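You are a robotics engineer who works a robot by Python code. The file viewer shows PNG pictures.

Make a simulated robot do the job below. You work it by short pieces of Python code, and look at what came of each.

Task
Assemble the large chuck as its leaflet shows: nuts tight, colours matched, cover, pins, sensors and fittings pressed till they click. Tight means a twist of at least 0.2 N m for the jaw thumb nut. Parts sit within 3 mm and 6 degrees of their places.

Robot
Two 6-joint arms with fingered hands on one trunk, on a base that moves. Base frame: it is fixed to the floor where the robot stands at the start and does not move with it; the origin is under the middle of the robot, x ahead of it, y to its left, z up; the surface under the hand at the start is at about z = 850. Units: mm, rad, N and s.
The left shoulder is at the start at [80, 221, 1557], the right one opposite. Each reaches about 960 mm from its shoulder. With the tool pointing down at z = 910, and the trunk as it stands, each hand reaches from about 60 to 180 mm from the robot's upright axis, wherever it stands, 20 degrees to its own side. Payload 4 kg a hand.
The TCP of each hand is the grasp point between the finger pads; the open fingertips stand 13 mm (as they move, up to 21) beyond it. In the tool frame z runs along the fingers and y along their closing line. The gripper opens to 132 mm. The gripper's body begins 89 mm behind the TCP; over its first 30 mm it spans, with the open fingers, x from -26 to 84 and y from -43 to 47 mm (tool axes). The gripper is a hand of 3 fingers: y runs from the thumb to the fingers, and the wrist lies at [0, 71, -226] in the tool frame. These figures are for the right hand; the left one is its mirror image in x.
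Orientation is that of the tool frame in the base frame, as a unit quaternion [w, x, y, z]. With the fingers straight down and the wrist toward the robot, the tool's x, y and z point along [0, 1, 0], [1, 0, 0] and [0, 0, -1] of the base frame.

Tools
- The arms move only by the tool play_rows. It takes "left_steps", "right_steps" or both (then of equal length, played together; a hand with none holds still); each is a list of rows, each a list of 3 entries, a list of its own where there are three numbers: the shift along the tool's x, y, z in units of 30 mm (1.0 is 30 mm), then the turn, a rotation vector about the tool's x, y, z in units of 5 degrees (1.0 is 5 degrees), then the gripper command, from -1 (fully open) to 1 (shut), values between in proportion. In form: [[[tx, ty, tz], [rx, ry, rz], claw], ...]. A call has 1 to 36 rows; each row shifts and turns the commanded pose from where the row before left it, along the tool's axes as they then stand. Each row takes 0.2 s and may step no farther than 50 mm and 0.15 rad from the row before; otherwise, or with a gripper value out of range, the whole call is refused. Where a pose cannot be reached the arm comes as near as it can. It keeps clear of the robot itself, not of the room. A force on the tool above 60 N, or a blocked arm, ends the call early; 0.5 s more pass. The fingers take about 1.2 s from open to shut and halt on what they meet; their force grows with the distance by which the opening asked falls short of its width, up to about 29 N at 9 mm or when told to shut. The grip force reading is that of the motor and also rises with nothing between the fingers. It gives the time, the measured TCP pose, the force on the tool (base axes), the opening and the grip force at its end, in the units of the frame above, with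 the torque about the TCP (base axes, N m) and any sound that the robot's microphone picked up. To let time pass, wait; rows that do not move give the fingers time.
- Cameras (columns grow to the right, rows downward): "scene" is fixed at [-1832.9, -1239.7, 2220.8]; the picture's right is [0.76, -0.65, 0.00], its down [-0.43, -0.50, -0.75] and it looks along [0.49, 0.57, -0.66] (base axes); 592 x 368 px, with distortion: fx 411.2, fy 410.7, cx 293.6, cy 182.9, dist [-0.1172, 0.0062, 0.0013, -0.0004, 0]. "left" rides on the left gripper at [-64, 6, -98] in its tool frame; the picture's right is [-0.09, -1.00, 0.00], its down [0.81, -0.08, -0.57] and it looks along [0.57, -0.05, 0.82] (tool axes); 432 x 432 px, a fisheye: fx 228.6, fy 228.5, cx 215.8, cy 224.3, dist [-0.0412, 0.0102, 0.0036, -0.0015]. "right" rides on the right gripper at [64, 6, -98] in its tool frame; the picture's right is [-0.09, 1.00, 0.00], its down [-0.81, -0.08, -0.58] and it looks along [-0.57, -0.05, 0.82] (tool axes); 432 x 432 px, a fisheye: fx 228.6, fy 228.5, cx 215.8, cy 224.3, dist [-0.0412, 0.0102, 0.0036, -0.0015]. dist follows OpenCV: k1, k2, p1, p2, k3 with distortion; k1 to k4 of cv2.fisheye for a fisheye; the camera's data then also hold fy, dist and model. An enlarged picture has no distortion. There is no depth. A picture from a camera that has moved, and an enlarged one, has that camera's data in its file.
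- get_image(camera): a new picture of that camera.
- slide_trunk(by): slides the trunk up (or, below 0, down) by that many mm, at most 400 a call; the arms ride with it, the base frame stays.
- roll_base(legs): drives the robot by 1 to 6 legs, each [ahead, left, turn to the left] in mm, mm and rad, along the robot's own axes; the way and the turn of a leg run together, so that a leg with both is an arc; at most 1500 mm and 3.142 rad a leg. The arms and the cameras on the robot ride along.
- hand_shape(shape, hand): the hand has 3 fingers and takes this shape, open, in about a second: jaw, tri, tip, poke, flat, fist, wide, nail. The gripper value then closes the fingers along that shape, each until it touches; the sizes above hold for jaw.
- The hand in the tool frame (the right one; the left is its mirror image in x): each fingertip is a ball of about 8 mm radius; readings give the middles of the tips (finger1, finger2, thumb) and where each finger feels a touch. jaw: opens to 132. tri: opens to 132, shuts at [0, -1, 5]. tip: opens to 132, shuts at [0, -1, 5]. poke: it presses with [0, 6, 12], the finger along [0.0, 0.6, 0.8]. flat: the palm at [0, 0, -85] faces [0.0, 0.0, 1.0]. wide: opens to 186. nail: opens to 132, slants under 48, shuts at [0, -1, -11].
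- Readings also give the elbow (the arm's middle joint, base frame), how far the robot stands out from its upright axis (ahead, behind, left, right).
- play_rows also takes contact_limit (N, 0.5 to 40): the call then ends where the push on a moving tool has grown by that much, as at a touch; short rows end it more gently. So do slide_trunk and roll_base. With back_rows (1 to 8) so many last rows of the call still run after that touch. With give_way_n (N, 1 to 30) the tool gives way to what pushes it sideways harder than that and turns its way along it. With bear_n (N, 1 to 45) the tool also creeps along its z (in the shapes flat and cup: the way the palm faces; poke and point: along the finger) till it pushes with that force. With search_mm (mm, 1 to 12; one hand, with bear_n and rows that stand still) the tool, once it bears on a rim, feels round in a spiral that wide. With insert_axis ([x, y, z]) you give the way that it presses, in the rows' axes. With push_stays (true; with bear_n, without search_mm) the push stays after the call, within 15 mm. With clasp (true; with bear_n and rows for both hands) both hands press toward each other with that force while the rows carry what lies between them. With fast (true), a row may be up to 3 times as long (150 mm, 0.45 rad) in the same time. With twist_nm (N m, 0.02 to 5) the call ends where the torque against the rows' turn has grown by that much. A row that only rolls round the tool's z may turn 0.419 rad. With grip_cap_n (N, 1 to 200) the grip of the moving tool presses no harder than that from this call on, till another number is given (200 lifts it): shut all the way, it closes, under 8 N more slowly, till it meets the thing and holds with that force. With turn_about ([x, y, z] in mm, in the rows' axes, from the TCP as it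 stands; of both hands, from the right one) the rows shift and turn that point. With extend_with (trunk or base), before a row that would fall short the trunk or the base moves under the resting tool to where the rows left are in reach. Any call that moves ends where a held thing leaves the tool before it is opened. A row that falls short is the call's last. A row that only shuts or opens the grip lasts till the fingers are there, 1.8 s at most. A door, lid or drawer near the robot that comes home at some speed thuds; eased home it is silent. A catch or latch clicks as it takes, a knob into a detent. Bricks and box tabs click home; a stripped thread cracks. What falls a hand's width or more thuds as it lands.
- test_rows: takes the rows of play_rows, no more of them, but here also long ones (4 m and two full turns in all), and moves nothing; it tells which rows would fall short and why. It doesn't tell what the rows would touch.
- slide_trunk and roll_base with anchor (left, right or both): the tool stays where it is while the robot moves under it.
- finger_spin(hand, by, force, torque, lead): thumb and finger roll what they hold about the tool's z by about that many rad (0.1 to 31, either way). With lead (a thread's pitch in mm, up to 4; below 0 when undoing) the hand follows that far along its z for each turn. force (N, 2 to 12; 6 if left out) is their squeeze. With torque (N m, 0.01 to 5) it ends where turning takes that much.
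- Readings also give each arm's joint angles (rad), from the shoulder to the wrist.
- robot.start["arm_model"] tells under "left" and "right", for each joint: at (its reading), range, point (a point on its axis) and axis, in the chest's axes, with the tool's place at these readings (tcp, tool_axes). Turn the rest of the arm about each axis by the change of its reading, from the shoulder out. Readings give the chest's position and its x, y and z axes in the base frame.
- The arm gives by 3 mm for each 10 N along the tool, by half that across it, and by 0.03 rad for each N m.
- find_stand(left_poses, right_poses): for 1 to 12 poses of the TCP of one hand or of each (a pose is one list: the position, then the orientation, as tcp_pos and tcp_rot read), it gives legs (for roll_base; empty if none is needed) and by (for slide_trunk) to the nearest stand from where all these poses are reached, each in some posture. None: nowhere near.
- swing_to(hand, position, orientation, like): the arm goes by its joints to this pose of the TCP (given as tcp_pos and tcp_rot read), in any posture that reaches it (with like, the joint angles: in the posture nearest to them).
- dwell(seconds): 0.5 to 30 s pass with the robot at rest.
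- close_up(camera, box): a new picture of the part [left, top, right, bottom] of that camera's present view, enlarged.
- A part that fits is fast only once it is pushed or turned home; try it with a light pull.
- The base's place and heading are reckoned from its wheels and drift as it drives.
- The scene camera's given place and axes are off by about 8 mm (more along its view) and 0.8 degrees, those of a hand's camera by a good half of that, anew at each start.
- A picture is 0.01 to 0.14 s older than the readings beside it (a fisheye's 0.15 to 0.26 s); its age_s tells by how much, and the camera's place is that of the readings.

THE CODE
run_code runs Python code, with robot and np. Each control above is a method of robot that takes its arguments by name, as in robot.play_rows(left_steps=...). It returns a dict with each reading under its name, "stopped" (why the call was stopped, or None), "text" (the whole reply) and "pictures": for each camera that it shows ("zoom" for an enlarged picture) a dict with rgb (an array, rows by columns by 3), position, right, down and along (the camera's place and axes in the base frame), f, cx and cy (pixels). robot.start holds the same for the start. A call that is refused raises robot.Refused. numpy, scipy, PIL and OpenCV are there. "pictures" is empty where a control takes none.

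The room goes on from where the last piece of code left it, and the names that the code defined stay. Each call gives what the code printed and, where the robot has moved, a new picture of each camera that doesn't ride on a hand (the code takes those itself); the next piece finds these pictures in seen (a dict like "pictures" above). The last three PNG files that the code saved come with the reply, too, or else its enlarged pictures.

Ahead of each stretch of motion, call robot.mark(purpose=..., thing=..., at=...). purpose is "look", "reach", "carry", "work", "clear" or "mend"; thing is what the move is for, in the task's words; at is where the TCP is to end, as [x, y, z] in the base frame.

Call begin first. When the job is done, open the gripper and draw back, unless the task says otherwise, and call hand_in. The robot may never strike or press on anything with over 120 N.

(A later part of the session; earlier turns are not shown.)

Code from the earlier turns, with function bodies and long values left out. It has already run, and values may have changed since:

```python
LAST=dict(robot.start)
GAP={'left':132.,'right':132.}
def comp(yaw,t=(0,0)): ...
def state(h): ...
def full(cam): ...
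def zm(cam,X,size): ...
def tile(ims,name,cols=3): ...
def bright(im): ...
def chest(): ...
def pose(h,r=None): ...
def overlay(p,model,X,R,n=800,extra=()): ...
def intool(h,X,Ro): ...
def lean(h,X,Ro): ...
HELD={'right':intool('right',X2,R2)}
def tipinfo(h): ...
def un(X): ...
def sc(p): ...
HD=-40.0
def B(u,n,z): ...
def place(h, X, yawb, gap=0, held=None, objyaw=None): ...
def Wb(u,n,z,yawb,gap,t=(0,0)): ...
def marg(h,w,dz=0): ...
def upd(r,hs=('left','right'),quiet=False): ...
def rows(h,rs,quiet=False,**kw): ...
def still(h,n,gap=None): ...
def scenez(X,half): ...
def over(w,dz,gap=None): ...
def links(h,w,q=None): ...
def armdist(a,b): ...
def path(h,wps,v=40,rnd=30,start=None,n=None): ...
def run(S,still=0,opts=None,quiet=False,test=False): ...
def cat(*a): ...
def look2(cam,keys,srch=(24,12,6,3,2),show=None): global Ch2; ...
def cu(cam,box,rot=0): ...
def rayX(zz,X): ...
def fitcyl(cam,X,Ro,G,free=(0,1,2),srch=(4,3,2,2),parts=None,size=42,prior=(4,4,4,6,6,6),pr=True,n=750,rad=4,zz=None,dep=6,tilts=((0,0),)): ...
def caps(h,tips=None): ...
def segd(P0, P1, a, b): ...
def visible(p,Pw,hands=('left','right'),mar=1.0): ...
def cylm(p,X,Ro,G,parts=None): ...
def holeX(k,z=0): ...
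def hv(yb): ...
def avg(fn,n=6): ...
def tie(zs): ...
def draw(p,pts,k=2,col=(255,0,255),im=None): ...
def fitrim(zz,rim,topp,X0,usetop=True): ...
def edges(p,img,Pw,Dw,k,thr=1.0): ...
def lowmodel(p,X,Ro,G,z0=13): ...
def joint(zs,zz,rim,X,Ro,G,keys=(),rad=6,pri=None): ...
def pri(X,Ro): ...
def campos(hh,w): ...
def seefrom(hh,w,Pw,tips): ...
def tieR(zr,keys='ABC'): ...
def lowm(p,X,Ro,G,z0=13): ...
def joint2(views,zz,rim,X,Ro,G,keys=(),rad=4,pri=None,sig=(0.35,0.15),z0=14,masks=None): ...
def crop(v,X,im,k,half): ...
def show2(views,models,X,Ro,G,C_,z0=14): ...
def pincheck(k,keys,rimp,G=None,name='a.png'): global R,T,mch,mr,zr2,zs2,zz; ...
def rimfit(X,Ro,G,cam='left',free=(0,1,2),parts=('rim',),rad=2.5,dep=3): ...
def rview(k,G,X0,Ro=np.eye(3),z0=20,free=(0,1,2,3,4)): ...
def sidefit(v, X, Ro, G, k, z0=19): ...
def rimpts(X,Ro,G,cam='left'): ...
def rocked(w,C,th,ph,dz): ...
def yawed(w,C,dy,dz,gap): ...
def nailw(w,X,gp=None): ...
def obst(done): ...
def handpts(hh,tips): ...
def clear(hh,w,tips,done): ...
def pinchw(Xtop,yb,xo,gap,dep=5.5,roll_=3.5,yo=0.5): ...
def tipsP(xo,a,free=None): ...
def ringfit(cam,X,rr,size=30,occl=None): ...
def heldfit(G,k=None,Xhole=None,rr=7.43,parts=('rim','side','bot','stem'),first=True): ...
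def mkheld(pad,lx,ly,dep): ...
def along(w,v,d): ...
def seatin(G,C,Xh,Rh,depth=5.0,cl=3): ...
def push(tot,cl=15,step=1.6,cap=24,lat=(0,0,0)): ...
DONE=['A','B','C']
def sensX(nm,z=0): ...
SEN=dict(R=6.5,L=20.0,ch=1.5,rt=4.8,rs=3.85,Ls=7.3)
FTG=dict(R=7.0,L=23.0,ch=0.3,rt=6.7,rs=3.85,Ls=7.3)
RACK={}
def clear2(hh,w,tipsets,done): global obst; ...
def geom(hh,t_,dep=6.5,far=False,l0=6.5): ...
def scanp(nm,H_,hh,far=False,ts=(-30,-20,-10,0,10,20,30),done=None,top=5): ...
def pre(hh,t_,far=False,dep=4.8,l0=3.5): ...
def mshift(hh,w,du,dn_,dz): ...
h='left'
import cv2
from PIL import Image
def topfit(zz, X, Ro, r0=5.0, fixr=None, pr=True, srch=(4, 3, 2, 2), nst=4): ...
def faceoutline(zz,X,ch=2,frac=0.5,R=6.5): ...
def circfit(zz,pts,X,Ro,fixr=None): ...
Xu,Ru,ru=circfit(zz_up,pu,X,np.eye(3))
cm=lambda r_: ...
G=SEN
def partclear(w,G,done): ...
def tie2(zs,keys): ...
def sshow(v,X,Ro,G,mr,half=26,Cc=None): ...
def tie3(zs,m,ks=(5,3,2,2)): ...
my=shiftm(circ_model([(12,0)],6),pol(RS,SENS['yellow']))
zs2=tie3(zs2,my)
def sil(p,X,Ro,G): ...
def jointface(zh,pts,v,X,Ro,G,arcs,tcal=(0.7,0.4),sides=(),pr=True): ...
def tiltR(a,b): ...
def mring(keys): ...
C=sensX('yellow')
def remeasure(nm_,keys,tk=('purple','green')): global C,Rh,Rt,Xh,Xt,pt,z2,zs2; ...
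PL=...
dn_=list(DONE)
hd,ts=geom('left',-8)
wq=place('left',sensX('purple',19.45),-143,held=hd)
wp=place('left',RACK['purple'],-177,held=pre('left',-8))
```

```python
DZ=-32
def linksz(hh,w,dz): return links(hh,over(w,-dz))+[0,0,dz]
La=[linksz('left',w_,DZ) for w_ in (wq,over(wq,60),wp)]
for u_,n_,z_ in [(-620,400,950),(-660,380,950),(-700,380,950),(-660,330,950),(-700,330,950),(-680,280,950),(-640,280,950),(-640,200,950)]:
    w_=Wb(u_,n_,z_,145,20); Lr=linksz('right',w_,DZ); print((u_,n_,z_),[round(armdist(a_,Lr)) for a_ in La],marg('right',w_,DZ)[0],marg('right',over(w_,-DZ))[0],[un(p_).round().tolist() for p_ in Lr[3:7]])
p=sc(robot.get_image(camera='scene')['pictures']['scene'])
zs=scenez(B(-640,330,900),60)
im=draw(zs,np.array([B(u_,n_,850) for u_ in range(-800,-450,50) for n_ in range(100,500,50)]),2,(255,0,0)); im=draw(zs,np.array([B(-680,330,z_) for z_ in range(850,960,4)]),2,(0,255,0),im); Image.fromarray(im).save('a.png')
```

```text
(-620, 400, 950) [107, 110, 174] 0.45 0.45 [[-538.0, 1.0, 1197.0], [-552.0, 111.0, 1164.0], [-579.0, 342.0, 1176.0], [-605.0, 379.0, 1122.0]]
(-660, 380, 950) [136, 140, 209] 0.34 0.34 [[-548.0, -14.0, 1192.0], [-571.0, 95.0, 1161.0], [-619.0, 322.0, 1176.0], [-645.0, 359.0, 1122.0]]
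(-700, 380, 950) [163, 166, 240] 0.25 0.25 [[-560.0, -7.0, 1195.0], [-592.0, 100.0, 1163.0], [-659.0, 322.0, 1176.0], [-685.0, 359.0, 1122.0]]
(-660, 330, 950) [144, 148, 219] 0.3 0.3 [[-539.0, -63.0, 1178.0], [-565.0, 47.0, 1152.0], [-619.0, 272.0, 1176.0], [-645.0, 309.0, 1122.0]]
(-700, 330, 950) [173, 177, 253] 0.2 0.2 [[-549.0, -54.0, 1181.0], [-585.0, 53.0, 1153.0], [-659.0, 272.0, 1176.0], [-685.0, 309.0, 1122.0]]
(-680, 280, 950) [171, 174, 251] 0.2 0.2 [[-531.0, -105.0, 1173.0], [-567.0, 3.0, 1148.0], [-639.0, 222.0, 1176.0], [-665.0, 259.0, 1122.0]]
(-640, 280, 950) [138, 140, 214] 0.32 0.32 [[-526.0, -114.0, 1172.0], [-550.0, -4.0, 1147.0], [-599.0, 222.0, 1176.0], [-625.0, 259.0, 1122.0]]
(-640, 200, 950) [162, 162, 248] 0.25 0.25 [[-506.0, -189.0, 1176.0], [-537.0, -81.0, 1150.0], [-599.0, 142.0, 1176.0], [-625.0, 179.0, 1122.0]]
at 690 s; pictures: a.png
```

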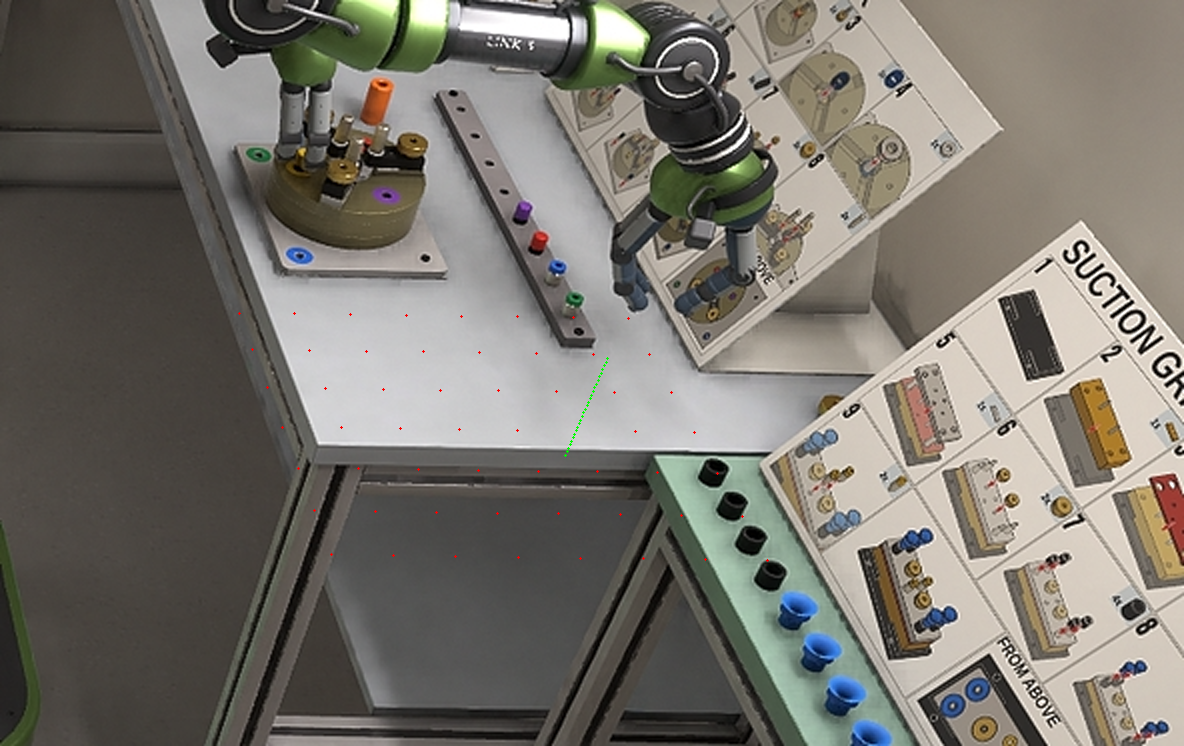

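```python
def opent(gp): y=gp/2+8.3; return np.array([[12,y,4.8],[-12,y,4.8],[0,-y,3.8]])
def partgap(w,X,gp,R=6.5):
    P=w[:3]+opent(gp)@comp(w[3],w[4:6]).T; return (np.hypot(np.linalg.norm((P-X)[:,:2],axis=1)-R,np.maximum(P[:,2]-X[2],0))-8).round(1)
s0=state(h); s0[6]=0; OFF=np.array([0,0,4.2]); Xs_=C+[0,0,G['L']]
rel=[(1.5,12),(3.5,14.5),(7,15),(14,15),(28,16),(45,17)]
for dz,gp in rel:
    w_=over(s0,dz,gp); print(dz,gp,clear2(h,w_,[opent(gp)],[d_ for d_ in DONE if d_!='yellow']),partgap(w_,Xs_,gp))
print(LAST['left_wrist_force'])
```

```text
1.5 12 ((3.1, 'nutB'), -0.9) [-2.   6.7  4. ]
3.5 14.5 ((3.1, 'nutB'), 1.0) [-0.9  7.4  5.2]
7 15 ((3.5, 'nutB'), 4.5) [-0.7  7.5  5.4]
14 15 ((5.2, 'nutB'), 11.5) [2.4 7.9 6. ]
28 16 ((11.5, 'nutB'), 25.5) [14.7 15.7 14.8]
45 17 ((17.7, 'nutB'), 42.4) [31.3 30.3 29.9]
[3.3, 2.5, 10.8]
at 690 s; pictures: none, as the robot has not moved
```

```python
nm='purple'; PRE=pre('left',-8); MISS=B(0.8,0.8,5.0); ty=hv(-98)
wg_=place('left',RACK['purple'],-177,21,held=PRE); wh=over(wg_,14-DZ)
R0=np.array([over(along(s0,ty,0.8),dz,gp) for dz,gp in [(0.5,13),(2.5,16.5),(6,17),(14,17),(28,17)]])
wa=over(R0[-1],37,18); wa[2]=985; wa[3]=-106+HD; wb=Wb(-362,270,987,-138,19,wg_[4:6]*0.5+s0[4:6]*0.5); wc=over(wh,30)
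Sl=cat(np.vstack([s0,R0]),path(h,[wa,wb,wc,wh],v=34,rnd=22,start=R0[-1]))
for s in Sl: print(un(s[:3]),s[3:].round(1),clear2(h,s,[opent(s[6])],DONE),marg(h,s)[0])
Sl[1:,:3]+=MISS
Sr=path('right',[Wb(-660,328,968,145,20)],n=len(Sl)-5)
run(dict(left=Sl,right=Sr),still=0,test=True)
```

```text
[-346.6  167.7  917.9] [-137.9   -9.5   -2.8    0. ] ((-7.0, 'yellow'), -2.7) 0.19
[-347.4  167.6  918.4] [-137.9   -9.5   -2.8   13. ] ((-1.1, 'yellow'), -1.9) 0.18
[-347.4  167.6  920.4] [-137.9   -9.5   -2.8   16.5] ((0.5, 'yellow'), -0.0) 0.18
[-347.4  167.6  923.9] [-137.9   -9.5   -2.8   17. ] ((0.8, 'yellow'), 3.4) 0.17
[-347.4  167.6  931.9] [-137.9   -9.5   -2.8   17. ] ((3.1, 'yellow'), 11.4) 0.15
[-347.4  167.6  945.9] [-137.9   -9.5   -2.8   17. ] ((11.1, 'nutC'), 25.4) 0.11
[-347.4  167.6  963.8] [-141.6   -9.5   -2.8   17.5] ((18.5, 'nutB'), 43.6) 0.1
[-349.1  179.2  983.8] [-149.3   -8.6   -2.9   18.1] ((20.1, 'pinB'), 63.3) 0.12
[-352.4  202.8  985.7] [-157.    -6.9   -3.2   18.3] ((17.8, 'pinB'), 64.9) 0.2
[-355.9  227.3  986.2] [-164.7   -5.1   -3.5   18.6] ((16.5, 'pinC'), 65.2) 0.29
[-359.4  251.8  986.6] [-172.3   -3.3   -3.8   18.8] ((18.9, 'pinA'), 65.7) 0.38
[-363.1  275.6  984.6] [-180.    -1.6   -4.    19.1] ((18.7, 'pinA'), 64.1) 0.48
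[-367.1  298.4  979.1] [-187.7   -0.    -4.3   19.5] ((25.3, 'nutA'), 59.0) 0.59
[-371.1  321.   972.8] [-195.4    1.5   -4.5   19.9] ((24.8, 'nutA'), 69.4) 0.71
[-375.1  343.6  966.6] [-203.2    3.    -4.8   20.3] ((38.5, 'nutA'), 99.0) 0.82
[-379.2  366.2  960.2] [-210.9    4.5   -5.    20.7] ((52.0, 'nutA'), 99.0) 0.87
[-382.4  384.   940.1] [-217.     5.7   -5.2   21. ] ((60.2, 'nutA'), 99.0) 0.73
[-382.4  384.   925.4] [-217.     5.7   -5.2   21. ] ((55.6, 'nutA'), 99.0) 0.63
17 every row is in reach
left fingertips at the last pose, as now bent (base frame): [[58.0, -532.0, 925.0], [33.0, -542.0, 918.0], [55.0, -544.0, 922.0]]
right fingertips at the last pose, as now bent (base frame): [[-190.0, -702.0, 962.0], [-167.0, -696.0, 962.0], [-169.0, -735.0, 963.0]]
arm distance [143, 143, 146, 149, 151, 154, 159, 164, 165, 168, 173, 179, 187, 193, 198, 204, 210, 212]
left [0.19, 0.17, 0.17, 0.16, 0.14, 0.1, 0.09, 0.11, 0.19, 0.28, 0.37, 0.47, 0.58, 0.7, 0.81, 0.86, 0.76, 0.66]
right [0.37, 0.37, 0.36, 0.36, 0.35, 0.35, 0.35, 0.34, 0.34, 0.33, 0.33, 0.32, 0.31, 0.31, 0.31, 0.31, 0.31, 0.31]
at 690 s; pictures: scene
```

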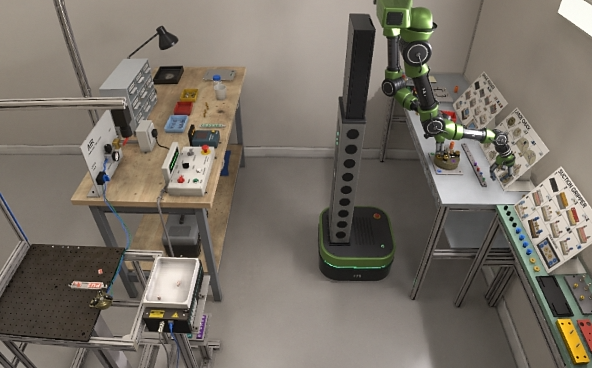

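```python
Sl[1:8,6]=16.5; Sl[8:,6]=21
robot.mark(purpose='reach',thing='purple sensor',at=[float(v) for v in wg_[:3]])
r=run(dict(left=Sl,right=Sr),still=0); print(r.get('heard'))
```

```text
t 693.7 stopped: None
  left unz [-380.9  384.9  924.8] yawb -177.2 tilt [ 6.1 -4.8] F [-0.6  0.  -0.4] M [0.0, 0.0, 0.01] gap 22.4 gf 0.0
  right unz [-661.1  327.7  966.9] yawb 145.3 tilt [0.4 0.1] F [0.3 0.1 0.5] M [0.02, 0.01, 0.0] gap 19.9 gf 0.1
     miss left [ 0.6  0.1 -5.6] [-0.2  0.4  0.4]
     miss right [-1.1 -0.3 -1.1] [0.3 0.4 0.1]
None
at 694 s; pictures: scene
```

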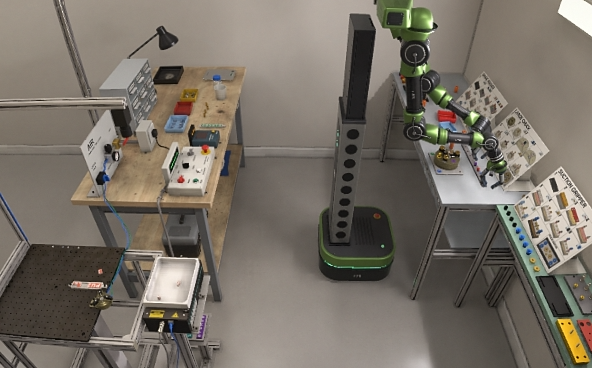

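```python
X,Ro,im,zz=fitcyl(h,RACK['purple'],np.eye(3),SEN,rad=5,free=(0,1))
w_=over(state(h),DZ); print(partgap(w_,X,22))
if partgap(w_,X,22).min()>1.5:
    r=robot.slide_trunk(by=DZ); upd(r); print(chest()[0])
    r=robot.dwell(seconds=0.5) if False else r
    X,Ro,im,zz=fitcyl(h,X,np.eye(3),SEN,rad=4)
    X,Ro,im,zz=fitcyl(h,X,np.eye(3),SEN,rad=1,dep=3)
tile([im],'a.png',1)
```

```text
cyl [-374.7  380.7  880.7] tilt [0. 0.] (56, 103)
[ 9.9  5.4 11.3]
t 694.6 stopped: None
  left unz [-383.1  385.2  892.6] yawb -177.2 tilt [ 6.  -4.9] F [-0.4 -0.  -0.5] M [-0.01, -0.03, -0.02] gap 22.4 gf 0.1
  right unz [-661.8  328.8  933.6] yawb 145.4 tilt [0.4 0.1] F [ 0.  -0.6  0.1] M [0.0, -0.02, 0.01] gap 19.9 gf 0.2
[-349.6 -101.8 1547.2]
cyl [-376.3  381.6  877.6] tilt [0. 0.] (54, 103)
cyl [-376.   381.6  878.2] tilt [0. 0.] (57, 103)
at 695 s; pictures: scene, a.png
```

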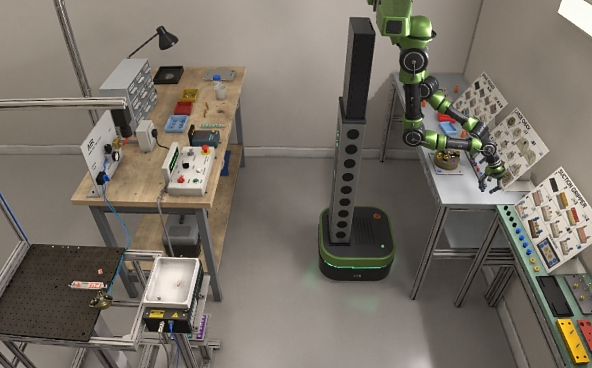

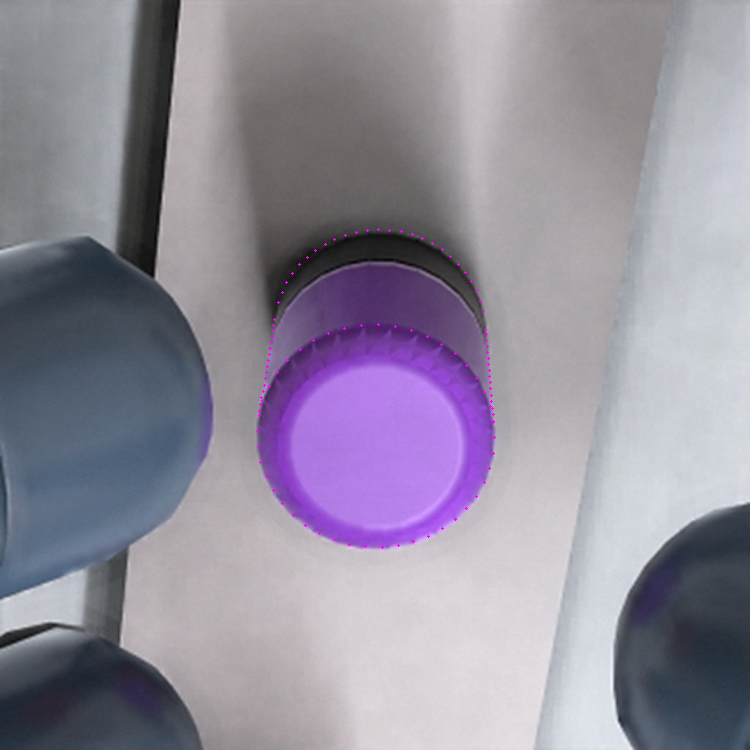

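```python
XS=B(-375.3,381.4,880.7)
w=place(h,XS,-177,18,held=PRE); print(un(w[:3]),w[3:])
s0=state(h); mid=over(w,6,18)
r=run({h:np.array([s0,mid,over(w,2),w])},still=2,opts=dict(contact_limit=4))
X,Ro,im,zz=fitcyl(h,XS,np.eye(3),SEN,rad=2,dep=3); zz_up=zz
lean(h,X,Ro); print(PRE[0].round(2))
tile([im],'a.png',1)
```

```text
[-382.1  382.5  879.3] [-217.     5.7   -5.2   18. ]
t 696.2 stopped: None
  left unz [-380.   382.5  879.5] yawb -177.1 tilt [ 5.7 -5.3] F [-0.2 -0.2 -0.2] M [0.0, 0.03, 0.0] gap 18.5 gf 0.1
     miss left [2.1 0.  0.2] [-0.1  0.  -0.1]
cyl [-374.5  382.1  881.7] tilt [0. 0.] (56, 103)
in tool [-5.73, 0.16, -1.41] axis lean deg (x,y) [-7.7 -0.8]
[-6.9  0.7 -0.5]
at 696 s; pictures: scene, a.png
```

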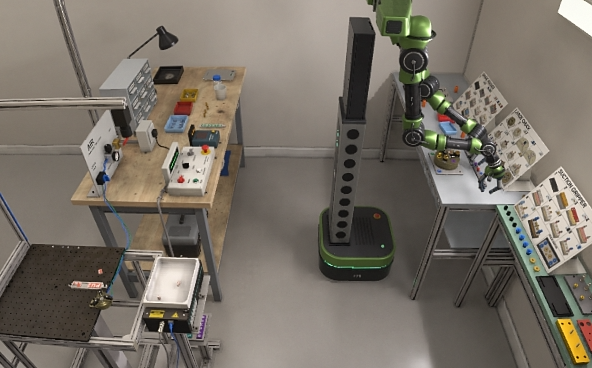

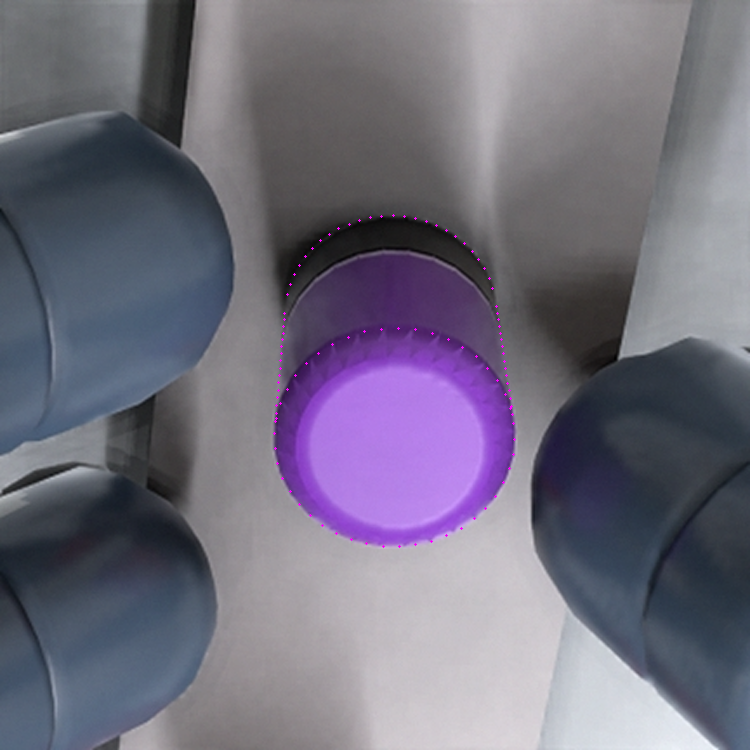

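```python
XS=B(-374.8,382.1,881.0)
w=place(h,XS,-177,15,held=PRE); s0=state(h); print(un(w[:3]-s0[:3]))
r=run({h:np.array([s0,w])},still=0,quiet=True)
X,Ro,im0,zz=fitcyl(h,XS,np.eye(3),SEN,rad=2,dep=1.5); a_,b_=lean(h,X,Ro)
if -8.2<a_[0]<-5.6:
    r=rows(h,still(h,3,0),grip_cap_n=10); GAP[h]=0
    tipinfo(h)
    HELD[h]=intool(h,XS,np.eye(3))
    Xh,Rh,_,im=heldfit(SEN,parts=('rim','side','bot'))
    print('moved',un(Xh-XS), 'base',un(Xh-Rh[:,2]*SEN['L']-(XS-[0,0,SEN['L']])))
    tile([im0,im],'a.png',2)
```

```text
[-1.6  0.7  0.1]
cyl [-374.2  382.   881.8] tilt [0. 0.] (52, 98)
in tool [-6.59, 0.23, -0.49] axis lean deg (x,y) [-7.7 -0.8]
t 698.4 stopped: None
  left unz [-380.5  382.9  880.3] yawb -177.2 tilt [ 5.7 -5.3] F [0.  0.3 0.4] M [-0.02, -0.01, 0.01] gap 5.3 gf 9.2
     tips [[-11.8, 12.4, 4.5], [11.6, 1.4, 2.1], [-0.2, -8.8, 2.3]] touch [[-9.4, 8.4, 4.7], None, [-2.0, -4.0, 4.0]]
centres z [877.3 876.7 878.2]
  touch 0 [  48.1 -524.7  876.8] dist 4.7 down 6 deg
  touch 2 [  53.5 -538.1  876.7] dist 5.4 down 16 deg
cyl [-374.9  380.6  881.9] tilt [-2.8 -3.4] (23, 63)
in tool [-5.94, 1.96, -0.77] axis lean deg (x,y) [-5.1  2.7]
moved [-0.1 -1.5  0.9] base [ 0.9 -0.3  0.9]
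at 698 s; pictures: scene, a.png
```

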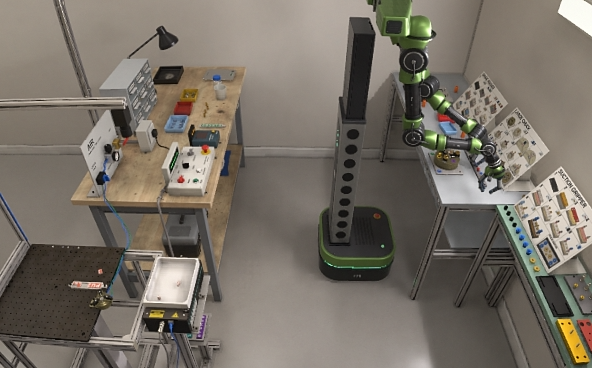

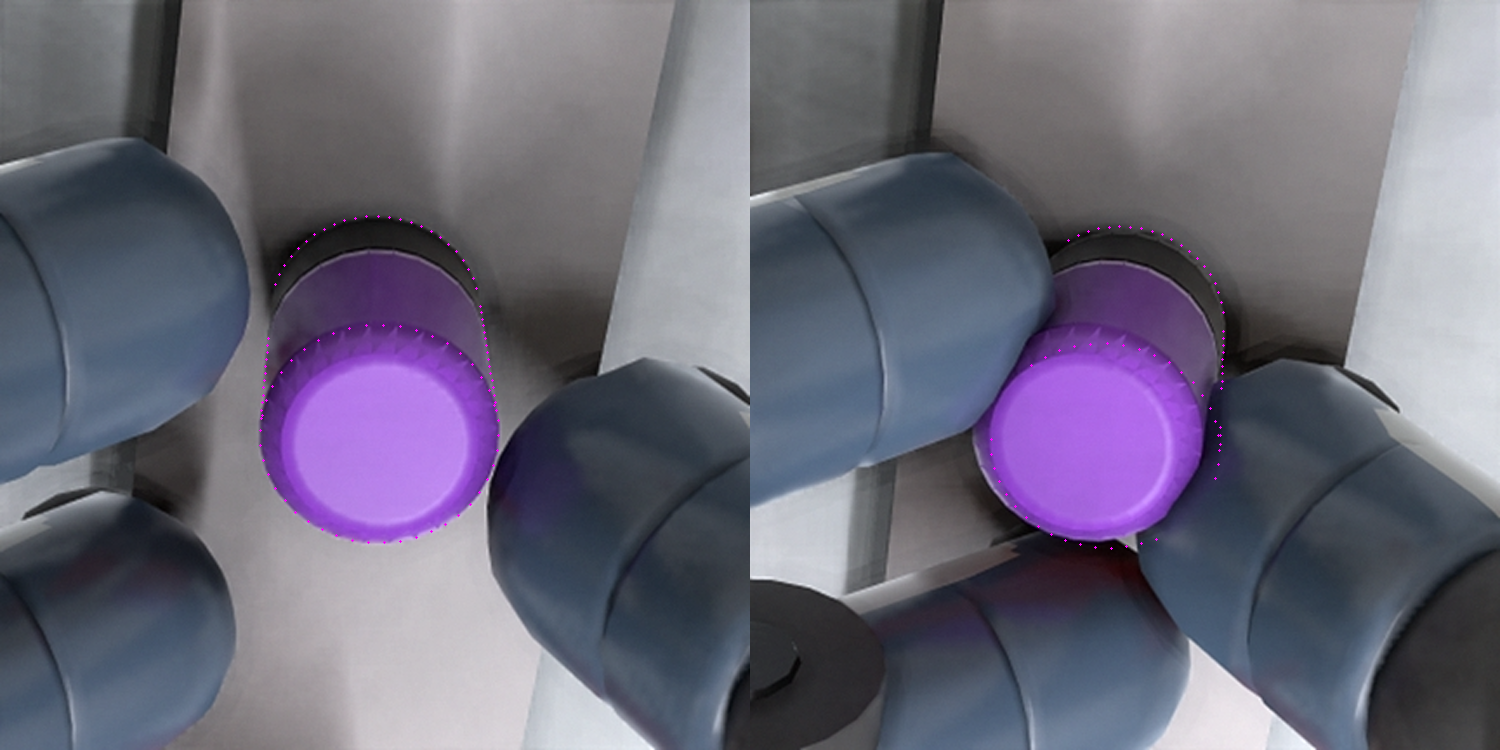

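```python
SEN['extra']=[(6.5,-13.5,(-65,66))]; G=SEN
a_,b_=HELD[h]; HELD[h]=mkheld((-6.2,2.4,4.3),-6.5,5.5,5.2)
Xh,Rh,_,im=heldfit(G,parts=('rim','side','bot'))
Xh,Rh,_,im=heldfit(G,parts=('rim','side','bot'),first=False)
z2=zm(h,Xh,24); pt=faceoutline(z2,Xh,ch=1); Xt,Rt,rt=circfit(z2,pt,Xh,Rh,ru)
pu=faceoutline(zz_up,X,ch=1); circfit(zz_up,pu,X,np.eye(3),ru)
print('base',un(Xh-Rh[:,2]*SEN['L']-(X-[0,0,SEN['L']])))
tile([im,overlay(z2,cm(ru),Xt,Rt,750)],'a.png',2)
```

```text
cyl [-373.8  379.4  882.8] tilt [ 0.1 -6. ] (48, 88)
in tool [-7.15, 3.11, -1.56] axis lean deg (x,y) [-8.   5.3]
cyl [-373.9  379.3  882.5] tilt [ 0.5 -7.5] (43, 82)
in tool [-6.99, 3.19, -1.25] axis lean deg (x,y) [-8.5  6.7]
top [-368.8  379.2  893.9] tilt [-5.6  9.3] r 4.77 n 90 28
top [-373.9  382.1  882.6] tilt [ 1.4 -0.6] r 4.77 n 90 90
base [ 0.1 -0.1  0.9]
at 698 s; pictures: a.png
```

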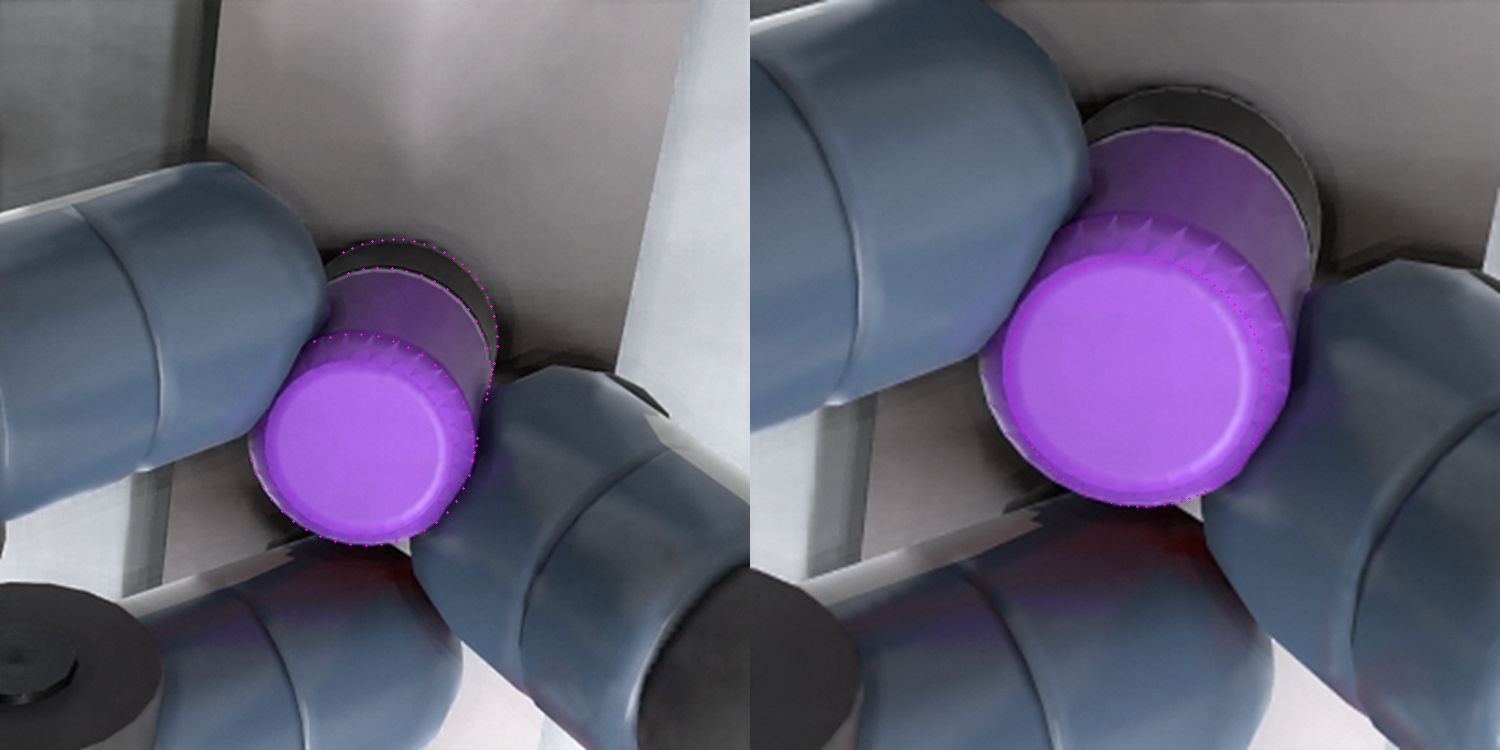

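```python
C=sensX('purple'); tc=np.array(LAST['left_fingertips']); tsets=(tc,(tc+opent(16))/2,opent(16))
for yb in (-149,-146,-143,-140,-137):
    w=place(h,C+[0,0,G['L']],yb); print(yb,w[4:6].round(1),clear2(h,w,tsets[:1],DONE),clear2(h,w,tsets[2:],DONE),marg(h,w)[0],round(armdist(links('left',w),links('right',state('right')))))
s0=state(h); s0[6]=0
wt=place(h,C+[0,0,G['L']+G['Ls']+8],-143); print(un(wt[:3]),wt[3:])
l1,l2,l3=[along(s0,Rh[:,2],d_) for d_ in (2.5,7,14)]
wa=l3.copy(); wa[2]=925
wb=place(h,B(-388,310,968),-158); wc=place(h,C+B(-2,6,G['L']+G['Ls']+40),-144)
S=cat(np.array([s0,l1,l2,l3]),path(h,[wa,wb,wc,over(wt,12)],v=28,rnd=18,start=l3),np.array([over(wt,12),over(wt,4),wt]))
for s in S: print(un(s[:3]),s[3:].round(1),clear2(h,s,tsets[:1],DONE),partclear(s,G,DONE),marg(h,s)[0],round(armdist(links('left',s),links('right',state('right')))))
```

```text
-149 [9.5 5.3] ((4.3, 'nutC'), 1.5) ((1.9, 'nutC'), -0.9) 0.5 159
-146 [9.2 5.8] ((5.2, 'nutC'), 1.5) ((3.0, 'nutC'), -0.9) 0.48 160
-143 [8.9 6.3] ((4.4, 'nutA'), 1.5) ((2.5, 'nutA'), -0.9) 0.46 160
-140 [8.6 6.7] ((2.5, 'nutA'), 1.5) ((0.3, 'nutA'), -0.9) 0.43 161
-137 [8.2 7.2] ((0.7, 'nutA'), 1.5) ((-1.8, 'nutA'), -0.9) 0.41 161
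[-395.2  249.2  935.5] [-183.     8.9    6.3    0. ]
[-380.5  382.9  880.3] [-217.2    5.7   -5.3    0. ] ((48.3, 'jawA'), 99.0) (86.3, 'body') 0.58 219
[-380.5  382.6  882.8] [-217.2    5.7   -5.3    0. ] ((48.0, 'jawA'), 99.0) (86.0, 'body') 0.6 218
[-380.5  382.   887.3] [-217.2    5.7   -5.3    0. ] ((47.7, 'jawA'), 99.0) (85.4, 'body') 0.64 217
[-380.4  381.1  894.2] [-217.2    5.7   -5.3    0. ] ((47.8, 'jawA'), 99.0) (84.5, 'body') 0.7 215
[-380.4  381.1  908.6] [-217.2    5.7   -5.3    0. ] ((49.7, 'nutA'), 99.0) (84.6, 'body') 0.79 213
[-382.5  370.3  931.2] [-214.1    6.4   -3.8    0. ] ((50.7, 'nutA'), 99.0) (76.5, 'body') 0.79 206
[-386.7  348.5  944.9] [-207.7    7.9   -0.8    0. ] ((40.7, 'nutA'), 99.0) (59.2, 'body') 0.8 195
[-390.9  326.5  958.3] [-201.3    9.4    2.2    0. ] ((32.3, 'nutA'), 99.0) (42.6, 'nutA') 0.65 187
[-394.   301.8  965.7] [-194.9   10.     4.3    0. ] ((26.4, 'nutA'), 51.7) (28.5, 'nutA') 0.53 179
[-395.9  275.7  966.8] [-188.8    9.5    5.3    0. ] ((26.2, 'nutA'), 49.4) (23.3, 'nutA') 0.43 170
[-396.4  252.7  958.7] [-183.6    9.     6.2    0. ] ((20.8, 'pinC'), 39.9) (27.6, 'nutA') 0.37 163
[-395.2  249.2  947.5] [-183.     8.9    6.3    0. ] ((15.3, 'nutC'), 28.8) (20.0, 'body') 0.38 161
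[-395.2  249.2  939.5] [-183.     8.9    6.3    0. ] ((12.1, 'nutA'), 20.8) (12.0, 'body') 0.41 160
[-395.2  249.2  935.5] [-183.     8.9    6.3    0. ] ((10.0, 'nutA'), 16.8) (8.0, 'body') 0.42 160
at 698 s; pictures: none, as the robot has not moved
```

```python
wt=place(h,C+[0,0,G['L']+G['Ls']+7],-145)
S=cat(np.array([s0,l1,l2,l3]),path(h,[wa,wb,wc,over(wt,12)],v=28,rnd=18,start=l3),np.array([over(wt,12),over(wt,4),wt]))
robot.mark(purpose='carry',thing='purple sensor',at=[float(v) for v in place(h,C+[0,0,G['L']],-145)[:3]])
r=run({h:S},still=3); tipinfo(h)
Xh,Rh,Cy,im=heldfit(G,Xhole=C,rr=12,parts=('rim','side','bot'))
tile([im,cv2.resize(bright(full('left')['rgb']),(750,750))],'a.png',2)
```

```text
t 701.7 stopped: None
  left unz [-396.7  249.9  934.1] yawb -144.5 tilt [8.8 6.2] F [-0.4 -0.  -0.1] M [-0.04, 0.03, -0.02] gap 4.4 gf 10.2
     tips [[-12.7, 12.1, 5.5], [11.6, 1.4, 2.1], [-0.1, -10.4, 3.1]] touch [[-9.2, 6.7, 5.0], None, [-2.5, -4.0, 4.1]]
     miss left [-1.3  0.8 -0.3] [ 0.5 -0.4  0.3]
centres z [932.  930.6 929.9]
  touch 0 [ -70.  -454.3  931.4] dist 6.5 down 6 deg
  touch 2 [ -59.9 -461.7  930. ] dist 6.9 down -1 deg
cyl [-393.3  243.7  935.9] tilt [1.2 1.9] (53, 85)
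in tool [-6.57, 3.13, -0.44] axis lean deg (x,y) [-8.2  4.6]
ring vs model [ 0.1 -0.1  0. ] (19, 41) tip off hole [-2.3  0.2  5.8]
at 702 s; pictures: scene, a.png
```

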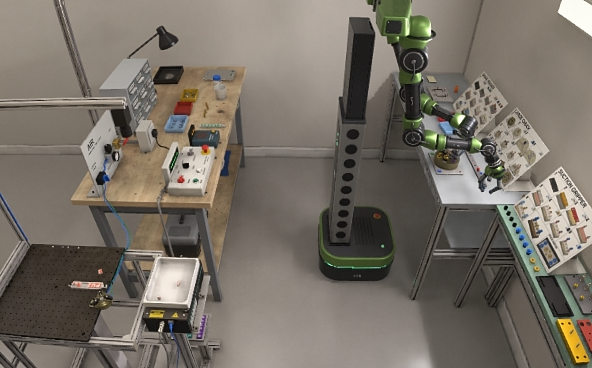

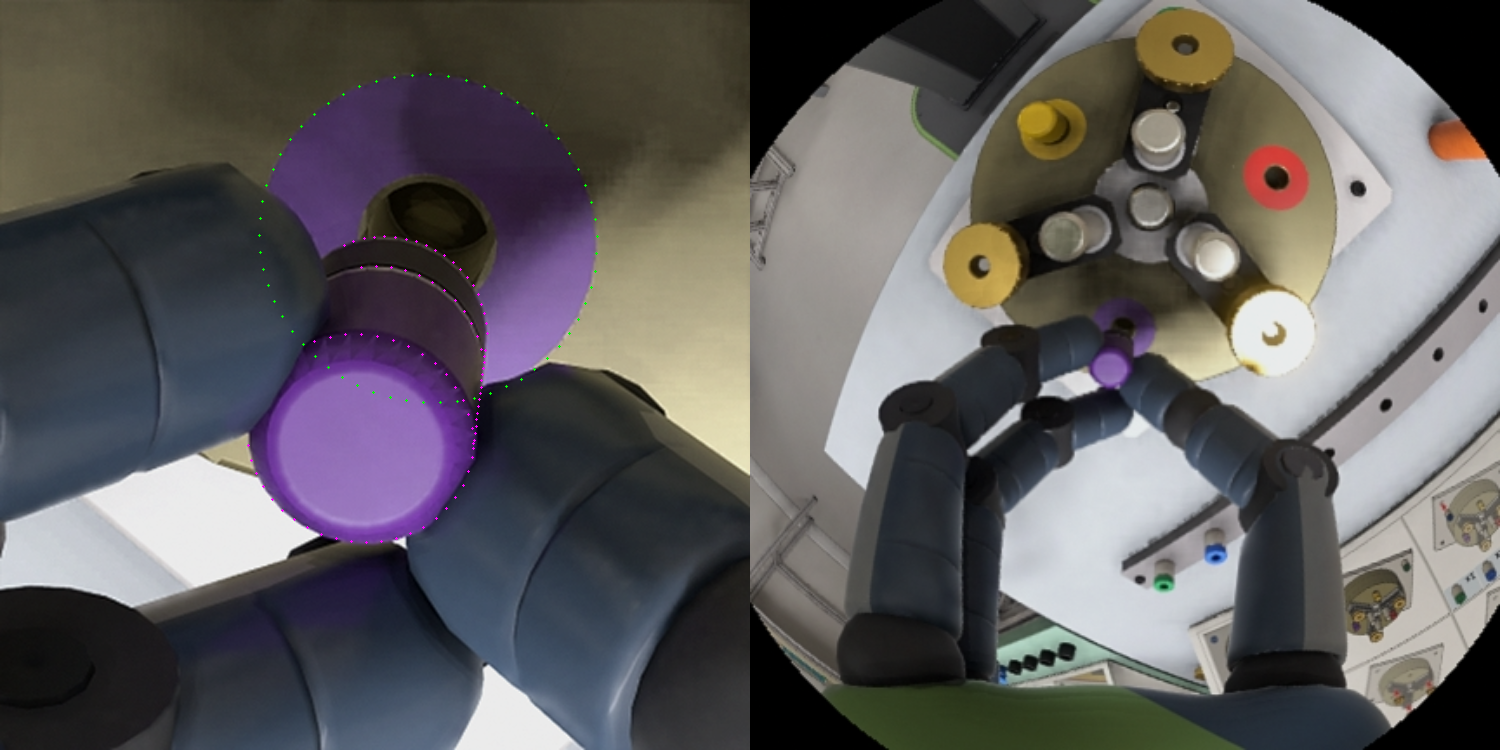

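```python
look2(h,['red','purple','yellow'],srch=(12,6,3,2)); C=sensX('purple')
Xh,Rh,Cy,im=heldfit(G,Xhole=C,rr=12,parts=('rim','side','bot'),first=False)
w=place(h,Cy+[0,0,G['L']+G['Ls']+2.0],-145); s0=state(h); s0[6]=0; print(un(w[:3]-s0[:3]),w[3:]-s0[3:])
r=run({h:np.array([s0,over(w,1.5),w])},still=3,opts=dict(contact_limit=3))
look2(h,['red','purple','yellow'],srch=(12,6,3,2)); C=sensX('purple')
Xh,Rh,Cy,im=heldfit(G,Xhole=C,rr=12,parts=('rim','side','bot'))
zs=avg(lambda:scenez(C+[0,0,15],6),4); zs2,_=tie2(zs,['blue','green']); zs2=tie3(zs2,mring(['blue','green']))
tile([im,sshow(zs2,Xh,Rh,G,mring(['purple']),half=26,Cc=C+[0,0,14])[1]],'a.png',2)
```

```text
chuck [-351.5  220.1  901.9] (47, 405)
cyl [-393.1  243.7  936.1] tilt [1.4 1.8] (49, 85)
in tool [-6.72, 3.12, -0.64] axis lean deg (x,y) [-8.3  4.6]
ring vs model [-0.1 -0.1  0. ] (25, 44) tip off hole [-2.   0.   7.5]
[ 1.3 -0.9 -5.4] [-0.5 -0.  -2.4  0. ]
t 702.9 stopped: None
  left unz [-394.8  247.5  928. ] yawb -145.3 tilt [8.9 3.5] F [-0.2 -0.2 -0.1] M [0.02, 0.02, -0.02] gap 4.4 gf 9.9
     tips [[-12.7, 12.1, 5.5], [11.6, 1.4, 2.1], [-0.1, -10.4, 3.1]] touch [[-8.8, 6.8, 5.7], None, [-1.6, -4.7, 3.8]]
     miss left [ 0.7 -1.5 -0.7] [-0.3  0.2 -0.4]
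chuck [-350.2  219.3  901.9] (46, 405)
cyl [-390.9  241.3  930.4] tilt [0.  0.4] (62, 85)
in tool [-6.97, 3.01, -1.1] axis lean deg (x,y) [-8.3  4. ]
ring vs model [-0.  -0.1  0. ] (23, 32) tip off hole [-0.4 -0.7  1.7]
tie n 13 rms 0.18
at 703 s; pictures: scene, a.png
```

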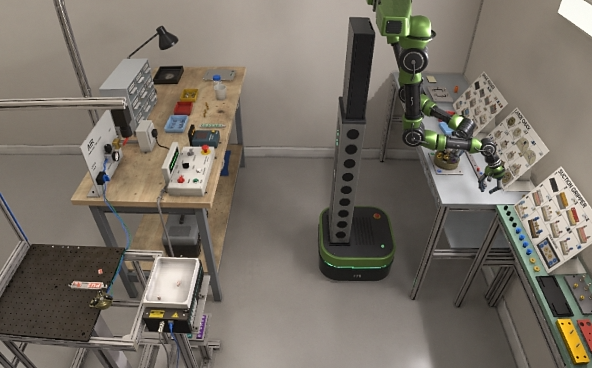

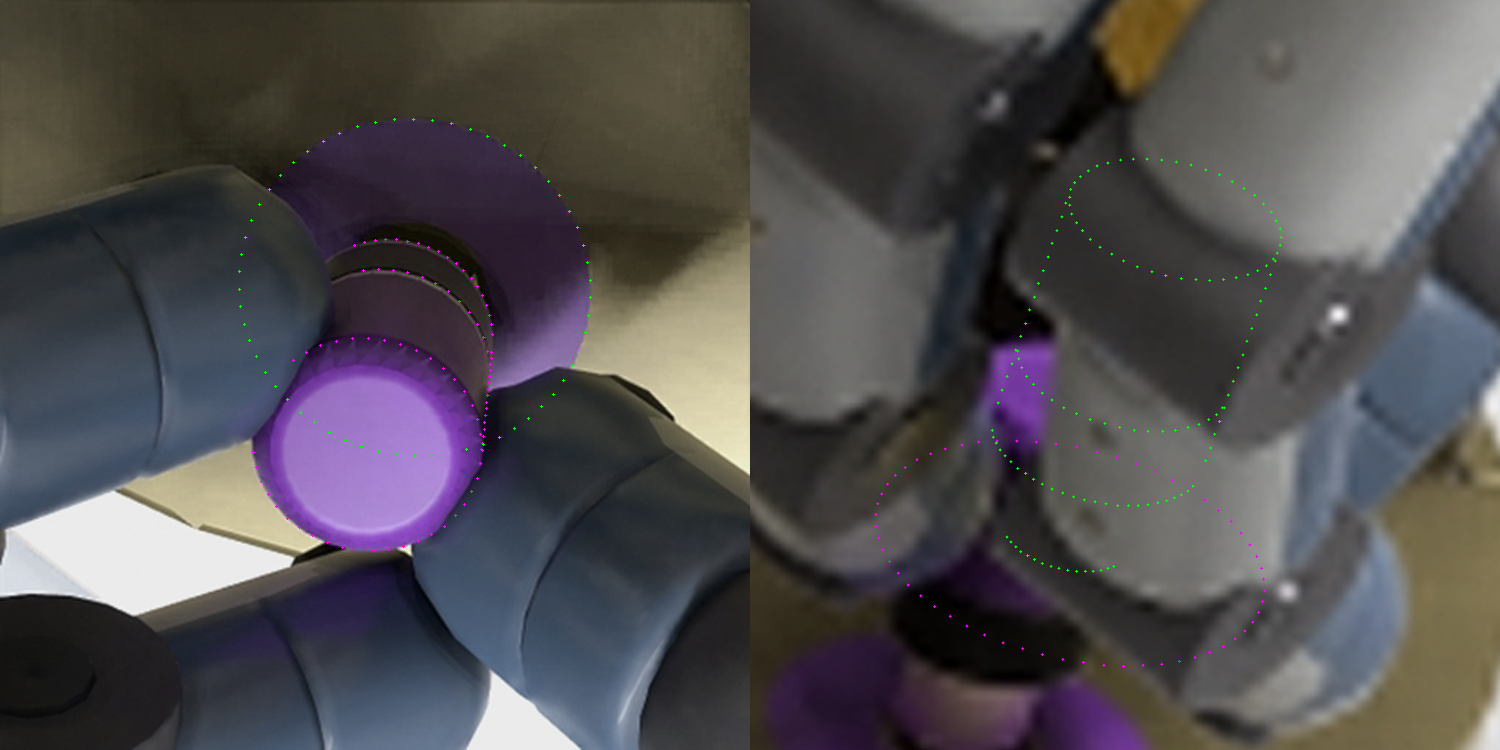

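```python
robot.mark(purpose='work',thing='purple sensor',at=[float(v) for v in pose(h)[0]-[0,0,9]])
r=seatin(G,Cy,Xh,Rh); tipinfo(h)
look2(h,['red','purple','yellow'],srch=(12,6,3,2)); C=sensX('purple')
Xh,Rh,Cy,im=heldfit(G,Xhole=C,rr=12,parts=('rim','side','bot')); print('top off',un(Xh-Cy-[0,0,G['L']]))
tile([im],'a.png',1)
```

```text
t 704.5 stopped: None
  left unz [-395.5  249.   922.1] yawb -145.3 tilt [8.8 3.6] F [-0.4 -0.2 -0. ] M [-0.01, 0.02, 0.03] gap 4.1 gf 9.3
     tips [[-12.7, 12.1, 5.5], [11.6, 1.4, 2.1], [-0.1, -10.4, 3.1]] touch [[-9.0, 6.7, 4.6], None, [-2.8, -3.5, 4.4]]
     miss left [-1.1  0.8  0.8] [ 0.  -0.1  0.1]
None down 6.0 of 1.7 to the mouth
centres z [919.4 918.4 918.2]
  touch 0 [ -69.5 -452.9  919.4] dist 6.6 down 1 deg
  touch 2 [ -60.  -459.9  917.9] dist 7.5 down 3 deg
chuck [-351.9  219.6  901.8] (48, 405)
cyl [-392.   243.1  922.5] tilt [ 1.1 -0. ] (45, 83)
in tool [-6.22, 2.86, 0.75] axis lean deg (x,y) [-9.2  3.8]
ring vs model [-0.1 -0.   0. ] (20, 28) tip off hole [-0.2  0.8 -6.1]
top off [0.3 0.8 1.2]
at 705 s; pictures: scene, a.png
```

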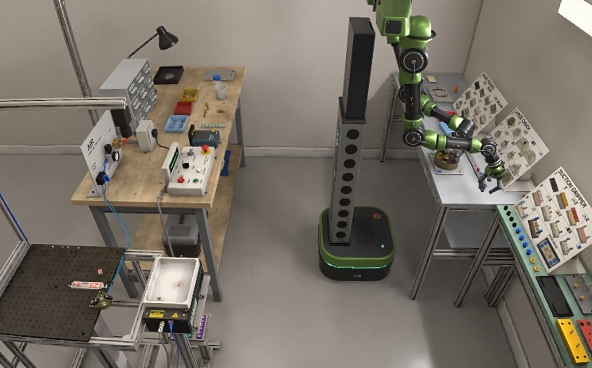

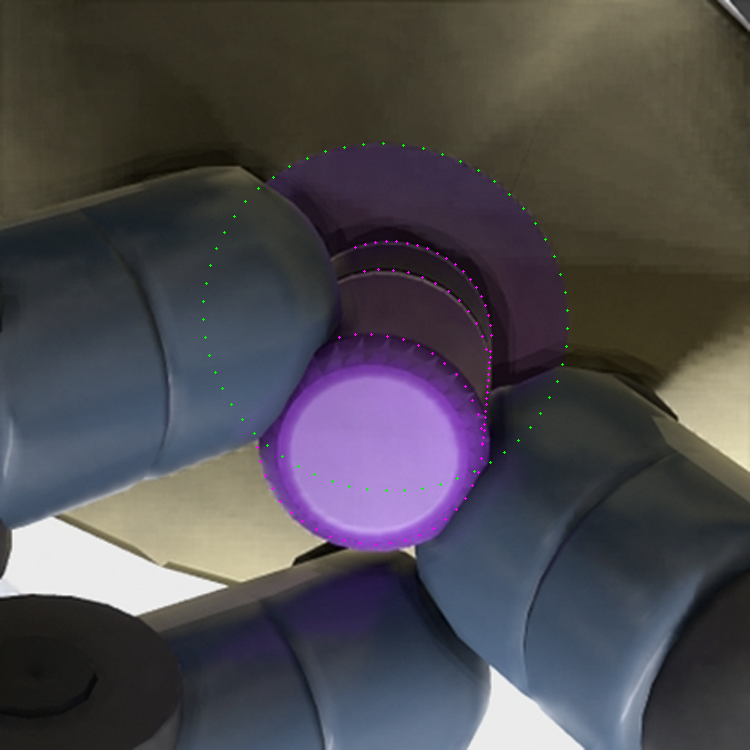

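```python
r=push(9.0,lat=B(0,0,0))
look2(h,['red','purple','yellow'],srch=(12,6,3,2)); C=sensX('purple')
HELD[h]=intool(h,C+[0,0,G['L']],np.eye(3))
Xh,Rh,Cy,im=heldfit(G,Xhole=C,rr=12,parts=('rim','side','bot')); print('top off',un(Xh-Cy-[0,0,G['L']]))
tile([im],'a.png',1)
```

```text
t 706.7 stopped: None
  > heard: snap
  left unz [-395.   250.   916.2] yawb -145.3 tilt [8.8 3.5] F [ 2.3 -1.8 10.5] M [0.1, 0.0, 0.02] gap 3.8 gf 23.9
     tips [[-12.7, 12.1, 5.5], [11.9, -3.0, 1.0], [-0.1, -8.1, 2.7]] touch [[-9.1, 8.0, 3.8], None, [-0.9, -3.4, 3.0]]
     miss left [0.5 1.  3.1] [-0.   0.1 -0.1]
heard snap down 5.9
centres z [913.5 913.2 912.9]
  touch 0 [ -69.7 -453.   914.4] dist 5.7 down -8 deg
  touch 2 [ -59.1 -462.2  913.1] dist 4.8 down -2 deg
chuck [-350.9  220.5  901.2] (47, 405)
cyl [-391.4  243.2  920. ] tilt [-0.2  0. ] (45, 83)
in tool [-7.23, 3.73, -2.47] axis lean deg (x,y) [-8.3  4.3]
ring vs model [-0.1 -0.1  0. ] (18, 24) tip off hole [-0.2  0.1 -7.9]
top off [-0.2  0.1 -0.6]
at 707 s; pictures: scene, a.png
```

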